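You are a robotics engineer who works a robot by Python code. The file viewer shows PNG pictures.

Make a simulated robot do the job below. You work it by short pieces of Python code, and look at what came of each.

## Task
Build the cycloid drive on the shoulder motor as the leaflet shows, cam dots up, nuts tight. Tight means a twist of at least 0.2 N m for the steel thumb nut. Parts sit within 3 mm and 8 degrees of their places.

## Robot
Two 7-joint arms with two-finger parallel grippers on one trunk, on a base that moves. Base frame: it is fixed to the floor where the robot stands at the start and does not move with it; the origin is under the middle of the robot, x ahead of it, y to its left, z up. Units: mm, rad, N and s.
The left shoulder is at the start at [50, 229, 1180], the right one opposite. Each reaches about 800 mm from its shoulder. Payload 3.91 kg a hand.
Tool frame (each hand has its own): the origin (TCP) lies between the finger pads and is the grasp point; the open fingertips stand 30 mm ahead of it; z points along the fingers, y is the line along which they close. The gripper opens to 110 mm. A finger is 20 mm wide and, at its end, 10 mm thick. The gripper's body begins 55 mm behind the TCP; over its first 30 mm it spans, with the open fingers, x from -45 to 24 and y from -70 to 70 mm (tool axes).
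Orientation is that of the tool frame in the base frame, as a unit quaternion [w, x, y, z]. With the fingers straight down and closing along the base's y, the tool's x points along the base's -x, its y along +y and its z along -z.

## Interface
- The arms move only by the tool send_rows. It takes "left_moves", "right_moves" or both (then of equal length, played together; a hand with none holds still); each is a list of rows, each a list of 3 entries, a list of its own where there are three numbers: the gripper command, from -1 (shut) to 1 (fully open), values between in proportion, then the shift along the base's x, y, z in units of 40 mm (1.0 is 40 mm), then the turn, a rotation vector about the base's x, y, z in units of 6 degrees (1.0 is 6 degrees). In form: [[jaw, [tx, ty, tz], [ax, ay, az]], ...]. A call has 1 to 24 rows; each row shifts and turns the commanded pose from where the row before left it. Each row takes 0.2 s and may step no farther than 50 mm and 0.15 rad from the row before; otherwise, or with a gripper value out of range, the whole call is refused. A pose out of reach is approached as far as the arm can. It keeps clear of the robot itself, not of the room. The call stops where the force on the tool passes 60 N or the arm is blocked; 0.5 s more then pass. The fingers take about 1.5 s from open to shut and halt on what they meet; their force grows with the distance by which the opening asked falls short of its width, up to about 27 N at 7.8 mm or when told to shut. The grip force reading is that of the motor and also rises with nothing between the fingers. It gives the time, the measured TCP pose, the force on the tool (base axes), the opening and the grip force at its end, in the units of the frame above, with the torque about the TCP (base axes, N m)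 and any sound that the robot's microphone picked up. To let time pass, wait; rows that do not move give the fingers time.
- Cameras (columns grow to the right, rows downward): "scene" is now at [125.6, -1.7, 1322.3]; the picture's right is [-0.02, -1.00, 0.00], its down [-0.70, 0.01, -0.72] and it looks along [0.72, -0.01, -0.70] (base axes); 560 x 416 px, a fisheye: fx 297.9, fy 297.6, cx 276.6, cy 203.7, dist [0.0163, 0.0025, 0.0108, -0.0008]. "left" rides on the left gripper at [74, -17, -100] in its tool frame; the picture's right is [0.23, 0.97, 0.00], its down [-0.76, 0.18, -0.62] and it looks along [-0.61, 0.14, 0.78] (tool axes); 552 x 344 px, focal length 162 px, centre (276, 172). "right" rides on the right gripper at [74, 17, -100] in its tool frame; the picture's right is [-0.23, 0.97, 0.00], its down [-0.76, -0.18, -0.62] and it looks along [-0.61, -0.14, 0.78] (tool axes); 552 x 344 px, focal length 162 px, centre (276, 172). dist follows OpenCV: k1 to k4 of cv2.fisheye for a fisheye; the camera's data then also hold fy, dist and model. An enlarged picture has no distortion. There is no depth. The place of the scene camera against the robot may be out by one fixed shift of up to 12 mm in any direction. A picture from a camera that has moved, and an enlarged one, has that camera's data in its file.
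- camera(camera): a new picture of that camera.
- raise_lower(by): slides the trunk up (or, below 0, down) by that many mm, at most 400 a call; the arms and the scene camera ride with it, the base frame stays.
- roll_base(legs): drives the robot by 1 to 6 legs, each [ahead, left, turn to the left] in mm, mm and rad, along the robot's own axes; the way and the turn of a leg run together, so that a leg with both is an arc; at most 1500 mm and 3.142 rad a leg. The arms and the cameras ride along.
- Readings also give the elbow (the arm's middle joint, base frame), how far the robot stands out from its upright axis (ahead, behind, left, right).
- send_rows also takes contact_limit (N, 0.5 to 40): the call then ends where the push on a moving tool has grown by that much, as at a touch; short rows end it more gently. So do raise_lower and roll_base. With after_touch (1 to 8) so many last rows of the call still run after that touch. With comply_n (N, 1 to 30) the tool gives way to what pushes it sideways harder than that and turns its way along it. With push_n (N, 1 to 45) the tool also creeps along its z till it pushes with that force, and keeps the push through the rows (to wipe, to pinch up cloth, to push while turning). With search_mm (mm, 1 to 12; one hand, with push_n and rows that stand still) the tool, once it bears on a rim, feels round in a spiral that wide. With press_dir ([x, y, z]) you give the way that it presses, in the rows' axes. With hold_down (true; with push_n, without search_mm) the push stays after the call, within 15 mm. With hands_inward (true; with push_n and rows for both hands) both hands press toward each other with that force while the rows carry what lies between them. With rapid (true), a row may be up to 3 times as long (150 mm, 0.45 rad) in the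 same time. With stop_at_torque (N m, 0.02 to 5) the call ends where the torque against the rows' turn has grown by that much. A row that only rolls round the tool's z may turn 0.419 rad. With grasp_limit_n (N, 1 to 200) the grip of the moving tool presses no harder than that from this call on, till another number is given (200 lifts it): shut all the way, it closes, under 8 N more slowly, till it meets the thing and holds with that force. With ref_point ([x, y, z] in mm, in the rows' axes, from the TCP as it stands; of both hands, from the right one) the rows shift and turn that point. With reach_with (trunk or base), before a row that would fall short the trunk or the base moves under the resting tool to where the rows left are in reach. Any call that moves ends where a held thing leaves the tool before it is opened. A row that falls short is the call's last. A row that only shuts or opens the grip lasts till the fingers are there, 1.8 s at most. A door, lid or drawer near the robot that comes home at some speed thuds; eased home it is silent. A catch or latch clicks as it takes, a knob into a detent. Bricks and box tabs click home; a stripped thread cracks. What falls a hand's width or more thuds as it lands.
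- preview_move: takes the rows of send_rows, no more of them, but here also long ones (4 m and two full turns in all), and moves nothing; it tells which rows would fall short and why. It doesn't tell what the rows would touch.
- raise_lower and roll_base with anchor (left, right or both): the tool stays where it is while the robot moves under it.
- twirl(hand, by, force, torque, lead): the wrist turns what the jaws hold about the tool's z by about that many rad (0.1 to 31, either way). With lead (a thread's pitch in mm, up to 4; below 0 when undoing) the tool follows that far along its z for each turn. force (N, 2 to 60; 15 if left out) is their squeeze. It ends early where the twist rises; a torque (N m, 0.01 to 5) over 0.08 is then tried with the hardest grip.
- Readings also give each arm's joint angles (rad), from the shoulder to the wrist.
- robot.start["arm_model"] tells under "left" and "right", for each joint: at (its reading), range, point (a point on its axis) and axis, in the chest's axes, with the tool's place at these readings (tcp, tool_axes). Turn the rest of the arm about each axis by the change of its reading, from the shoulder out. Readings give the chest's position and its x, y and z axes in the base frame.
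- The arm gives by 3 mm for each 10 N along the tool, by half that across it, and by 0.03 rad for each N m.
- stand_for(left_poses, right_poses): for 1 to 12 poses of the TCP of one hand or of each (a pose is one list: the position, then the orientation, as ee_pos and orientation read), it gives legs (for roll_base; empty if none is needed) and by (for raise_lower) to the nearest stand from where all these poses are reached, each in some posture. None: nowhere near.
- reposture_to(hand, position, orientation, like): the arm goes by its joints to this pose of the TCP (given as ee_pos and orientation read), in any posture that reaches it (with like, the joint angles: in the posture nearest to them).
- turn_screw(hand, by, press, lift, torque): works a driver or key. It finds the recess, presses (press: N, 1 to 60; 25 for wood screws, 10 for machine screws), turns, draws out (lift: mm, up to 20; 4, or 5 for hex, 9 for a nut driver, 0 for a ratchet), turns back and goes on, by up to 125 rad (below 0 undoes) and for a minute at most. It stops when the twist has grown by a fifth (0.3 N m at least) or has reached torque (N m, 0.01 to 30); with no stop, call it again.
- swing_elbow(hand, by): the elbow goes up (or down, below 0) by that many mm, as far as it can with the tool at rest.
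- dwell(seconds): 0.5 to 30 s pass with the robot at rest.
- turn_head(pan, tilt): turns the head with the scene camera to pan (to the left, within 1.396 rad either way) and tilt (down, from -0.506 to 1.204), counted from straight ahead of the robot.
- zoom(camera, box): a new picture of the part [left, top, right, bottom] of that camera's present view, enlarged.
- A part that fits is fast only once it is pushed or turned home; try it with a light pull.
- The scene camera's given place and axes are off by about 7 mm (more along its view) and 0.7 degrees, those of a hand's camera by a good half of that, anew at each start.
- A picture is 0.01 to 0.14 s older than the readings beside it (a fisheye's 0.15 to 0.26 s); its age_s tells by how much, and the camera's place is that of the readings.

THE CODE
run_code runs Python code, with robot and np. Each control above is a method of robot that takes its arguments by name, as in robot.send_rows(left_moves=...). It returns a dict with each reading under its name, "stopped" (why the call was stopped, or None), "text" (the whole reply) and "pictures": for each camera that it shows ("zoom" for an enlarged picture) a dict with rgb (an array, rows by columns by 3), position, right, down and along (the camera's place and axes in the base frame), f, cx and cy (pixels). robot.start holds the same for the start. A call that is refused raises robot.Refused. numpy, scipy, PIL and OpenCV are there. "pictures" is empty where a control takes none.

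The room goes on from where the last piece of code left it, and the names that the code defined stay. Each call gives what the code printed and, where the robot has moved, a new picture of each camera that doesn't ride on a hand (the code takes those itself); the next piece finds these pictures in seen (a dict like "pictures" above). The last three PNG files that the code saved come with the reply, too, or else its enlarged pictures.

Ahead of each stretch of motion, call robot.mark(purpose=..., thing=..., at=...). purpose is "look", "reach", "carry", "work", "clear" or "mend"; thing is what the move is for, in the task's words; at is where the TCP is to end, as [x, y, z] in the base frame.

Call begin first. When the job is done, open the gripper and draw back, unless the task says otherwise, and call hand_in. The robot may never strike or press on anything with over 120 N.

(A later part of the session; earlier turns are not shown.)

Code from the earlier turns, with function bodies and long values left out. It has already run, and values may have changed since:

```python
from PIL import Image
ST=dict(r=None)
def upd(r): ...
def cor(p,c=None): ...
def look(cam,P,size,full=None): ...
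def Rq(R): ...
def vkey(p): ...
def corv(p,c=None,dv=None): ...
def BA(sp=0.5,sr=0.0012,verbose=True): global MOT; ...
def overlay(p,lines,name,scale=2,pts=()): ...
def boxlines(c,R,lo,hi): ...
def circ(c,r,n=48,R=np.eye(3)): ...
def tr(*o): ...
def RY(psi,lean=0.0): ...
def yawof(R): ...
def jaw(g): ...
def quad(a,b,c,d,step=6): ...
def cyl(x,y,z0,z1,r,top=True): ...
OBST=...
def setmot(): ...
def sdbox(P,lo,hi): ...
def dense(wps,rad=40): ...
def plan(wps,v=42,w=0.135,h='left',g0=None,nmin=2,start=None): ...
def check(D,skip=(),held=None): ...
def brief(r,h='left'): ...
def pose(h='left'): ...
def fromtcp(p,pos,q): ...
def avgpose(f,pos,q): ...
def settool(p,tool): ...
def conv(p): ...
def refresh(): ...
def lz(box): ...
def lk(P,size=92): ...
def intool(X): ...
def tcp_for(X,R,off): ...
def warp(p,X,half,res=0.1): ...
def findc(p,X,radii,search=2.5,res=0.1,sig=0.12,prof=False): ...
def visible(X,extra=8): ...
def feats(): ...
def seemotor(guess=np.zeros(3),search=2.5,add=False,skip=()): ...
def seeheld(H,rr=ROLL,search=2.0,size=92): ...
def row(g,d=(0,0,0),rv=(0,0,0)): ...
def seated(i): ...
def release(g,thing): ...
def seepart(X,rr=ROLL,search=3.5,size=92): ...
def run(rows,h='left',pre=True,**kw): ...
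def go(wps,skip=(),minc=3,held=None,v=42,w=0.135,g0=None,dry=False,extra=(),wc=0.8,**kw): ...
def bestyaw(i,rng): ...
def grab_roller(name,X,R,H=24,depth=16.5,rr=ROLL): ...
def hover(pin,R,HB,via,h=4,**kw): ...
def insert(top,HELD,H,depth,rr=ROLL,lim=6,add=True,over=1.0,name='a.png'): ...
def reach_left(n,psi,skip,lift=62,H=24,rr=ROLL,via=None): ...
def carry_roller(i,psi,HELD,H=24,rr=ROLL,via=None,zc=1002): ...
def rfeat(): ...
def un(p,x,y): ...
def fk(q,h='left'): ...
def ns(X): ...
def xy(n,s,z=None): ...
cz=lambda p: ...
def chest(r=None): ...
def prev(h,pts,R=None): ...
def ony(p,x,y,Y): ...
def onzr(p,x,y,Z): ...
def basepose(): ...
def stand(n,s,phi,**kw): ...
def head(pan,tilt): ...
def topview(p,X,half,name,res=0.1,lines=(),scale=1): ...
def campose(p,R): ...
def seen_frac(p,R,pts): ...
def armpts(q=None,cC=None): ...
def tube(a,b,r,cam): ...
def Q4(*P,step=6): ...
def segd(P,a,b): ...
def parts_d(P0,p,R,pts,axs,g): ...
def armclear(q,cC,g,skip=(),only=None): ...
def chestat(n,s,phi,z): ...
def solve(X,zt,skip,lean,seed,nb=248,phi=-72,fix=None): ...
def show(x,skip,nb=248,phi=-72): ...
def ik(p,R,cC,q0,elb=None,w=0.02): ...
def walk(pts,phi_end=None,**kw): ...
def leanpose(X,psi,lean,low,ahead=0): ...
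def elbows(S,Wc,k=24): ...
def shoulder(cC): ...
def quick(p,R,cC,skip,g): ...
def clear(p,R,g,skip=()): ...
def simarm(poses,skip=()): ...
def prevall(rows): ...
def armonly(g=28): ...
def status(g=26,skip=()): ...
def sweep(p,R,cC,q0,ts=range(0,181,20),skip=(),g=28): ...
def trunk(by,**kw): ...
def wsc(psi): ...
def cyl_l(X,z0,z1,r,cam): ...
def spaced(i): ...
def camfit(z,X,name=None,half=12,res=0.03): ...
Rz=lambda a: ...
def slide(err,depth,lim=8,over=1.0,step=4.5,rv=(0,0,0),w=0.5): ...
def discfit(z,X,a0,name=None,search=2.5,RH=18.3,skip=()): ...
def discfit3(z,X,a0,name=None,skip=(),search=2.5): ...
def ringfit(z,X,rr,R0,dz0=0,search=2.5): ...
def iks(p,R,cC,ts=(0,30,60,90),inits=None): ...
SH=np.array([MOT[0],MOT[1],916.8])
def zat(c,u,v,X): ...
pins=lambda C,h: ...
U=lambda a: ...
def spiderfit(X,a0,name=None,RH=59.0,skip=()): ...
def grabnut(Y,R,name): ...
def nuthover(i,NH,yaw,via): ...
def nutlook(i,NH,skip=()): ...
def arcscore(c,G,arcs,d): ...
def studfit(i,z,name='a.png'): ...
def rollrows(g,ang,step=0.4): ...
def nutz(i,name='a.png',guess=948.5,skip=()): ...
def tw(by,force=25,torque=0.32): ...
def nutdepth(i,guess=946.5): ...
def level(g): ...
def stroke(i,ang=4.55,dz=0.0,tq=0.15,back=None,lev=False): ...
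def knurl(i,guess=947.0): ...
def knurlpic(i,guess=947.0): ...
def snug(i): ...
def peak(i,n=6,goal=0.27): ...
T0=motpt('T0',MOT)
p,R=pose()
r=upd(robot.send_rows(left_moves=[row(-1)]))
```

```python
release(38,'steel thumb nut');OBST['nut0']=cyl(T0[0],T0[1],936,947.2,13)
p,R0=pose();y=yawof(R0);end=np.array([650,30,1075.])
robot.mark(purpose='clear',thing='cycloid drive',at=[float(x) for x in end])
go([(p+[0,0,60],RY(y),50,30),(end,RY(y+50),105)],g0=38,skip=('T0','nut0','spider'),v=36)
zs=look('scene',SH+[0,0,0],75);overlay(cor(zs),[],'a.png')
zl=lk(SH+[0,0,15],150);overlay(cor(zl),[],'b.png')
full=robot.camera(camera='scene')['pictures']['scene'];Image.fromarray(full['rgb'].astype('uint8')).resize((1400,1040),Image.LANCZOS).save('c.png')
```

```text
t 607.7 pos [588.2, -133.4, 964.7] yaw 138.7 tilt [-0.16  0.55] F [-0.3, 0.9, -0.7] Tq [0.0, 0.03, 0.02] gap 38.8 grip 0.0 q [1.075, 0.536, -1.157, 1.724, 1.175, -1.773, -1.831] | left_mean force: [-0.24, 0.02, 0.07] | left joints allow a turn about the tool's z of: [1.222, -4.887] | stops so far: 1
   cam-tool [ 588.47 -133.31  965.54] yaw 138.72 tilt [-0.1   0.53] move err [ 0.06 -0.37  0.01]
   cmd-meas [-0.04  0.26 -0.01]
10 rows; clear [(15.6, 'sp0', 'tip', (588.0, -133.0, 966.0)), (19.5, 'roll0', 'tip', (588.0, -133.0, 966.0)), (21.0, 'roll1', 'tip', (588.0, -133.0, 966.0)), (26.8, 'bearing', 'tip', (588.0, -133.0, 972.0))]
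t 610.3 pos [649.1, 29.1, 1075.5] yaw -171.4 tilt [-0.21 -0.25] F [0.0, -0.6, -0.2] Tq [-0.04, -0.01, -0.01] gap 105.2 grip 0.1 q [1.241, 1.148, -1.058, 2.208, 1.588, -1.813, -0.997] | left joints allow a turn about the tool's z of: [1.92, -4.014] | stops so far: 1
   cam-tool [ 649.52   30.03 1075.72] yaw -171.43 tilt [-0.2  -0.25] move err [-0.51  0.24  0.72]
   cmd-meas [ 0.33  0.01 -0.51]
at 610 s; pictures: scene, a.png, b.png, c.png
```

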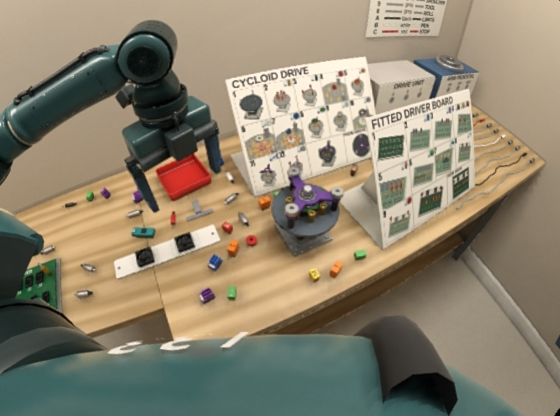

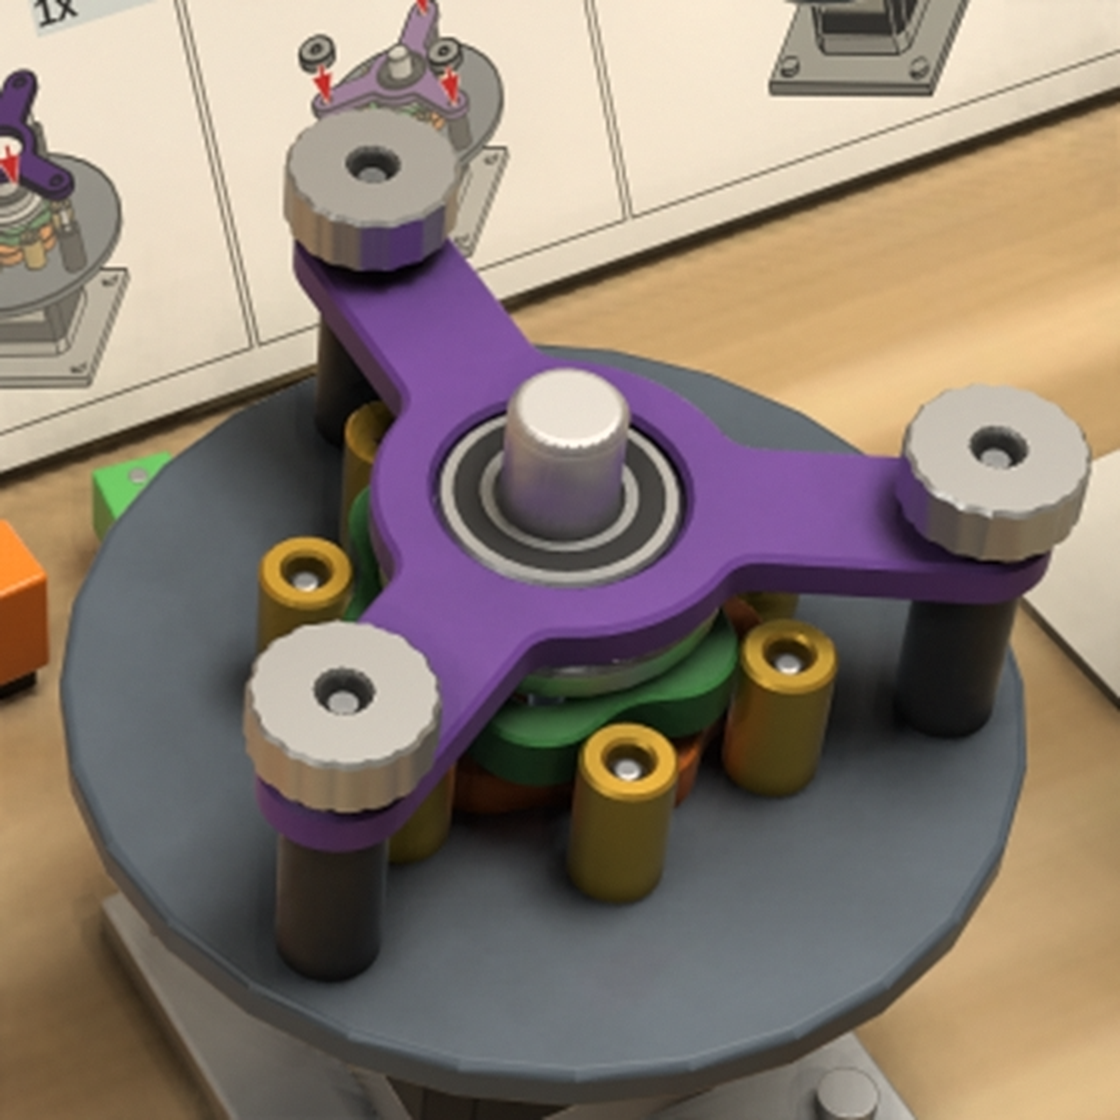

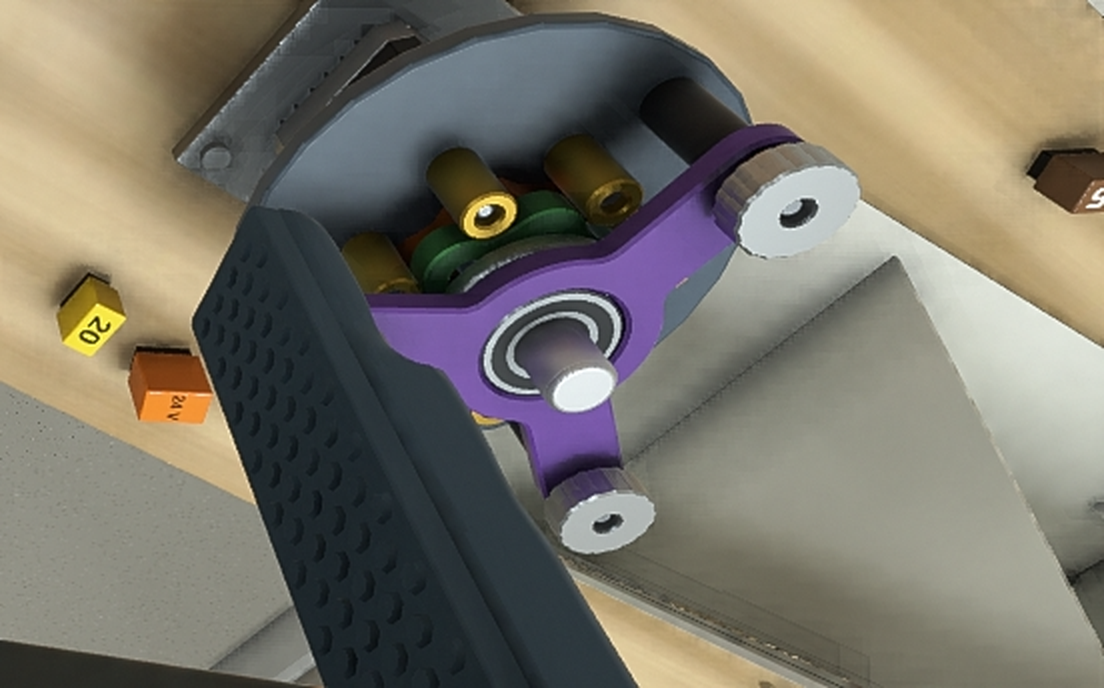

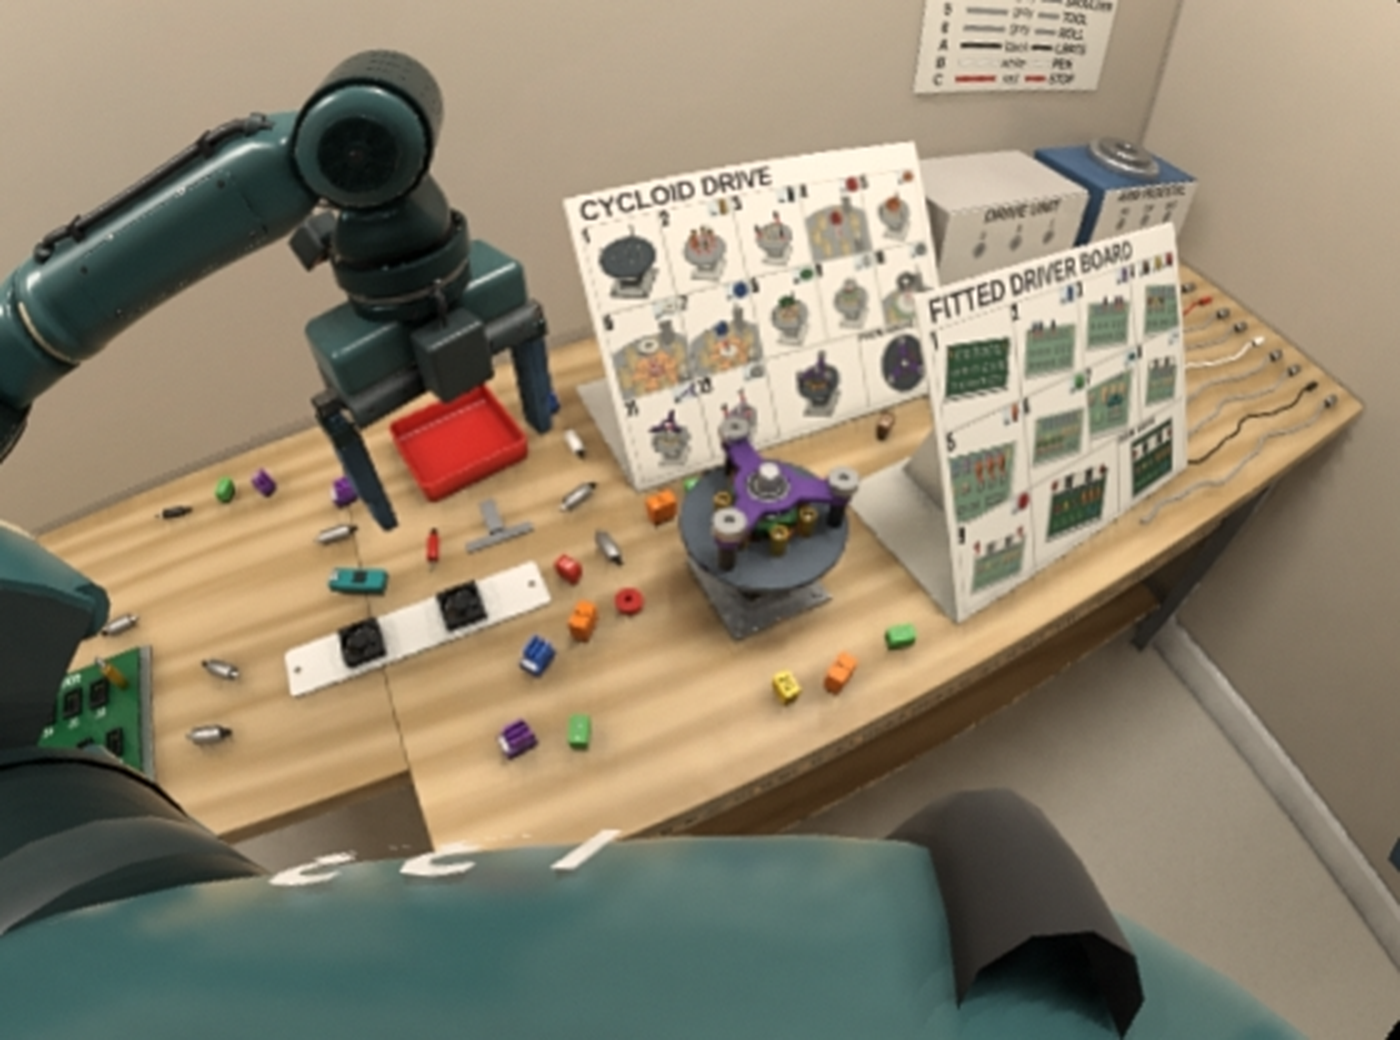

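Request:
hand_in()

```text
Handed in.
```

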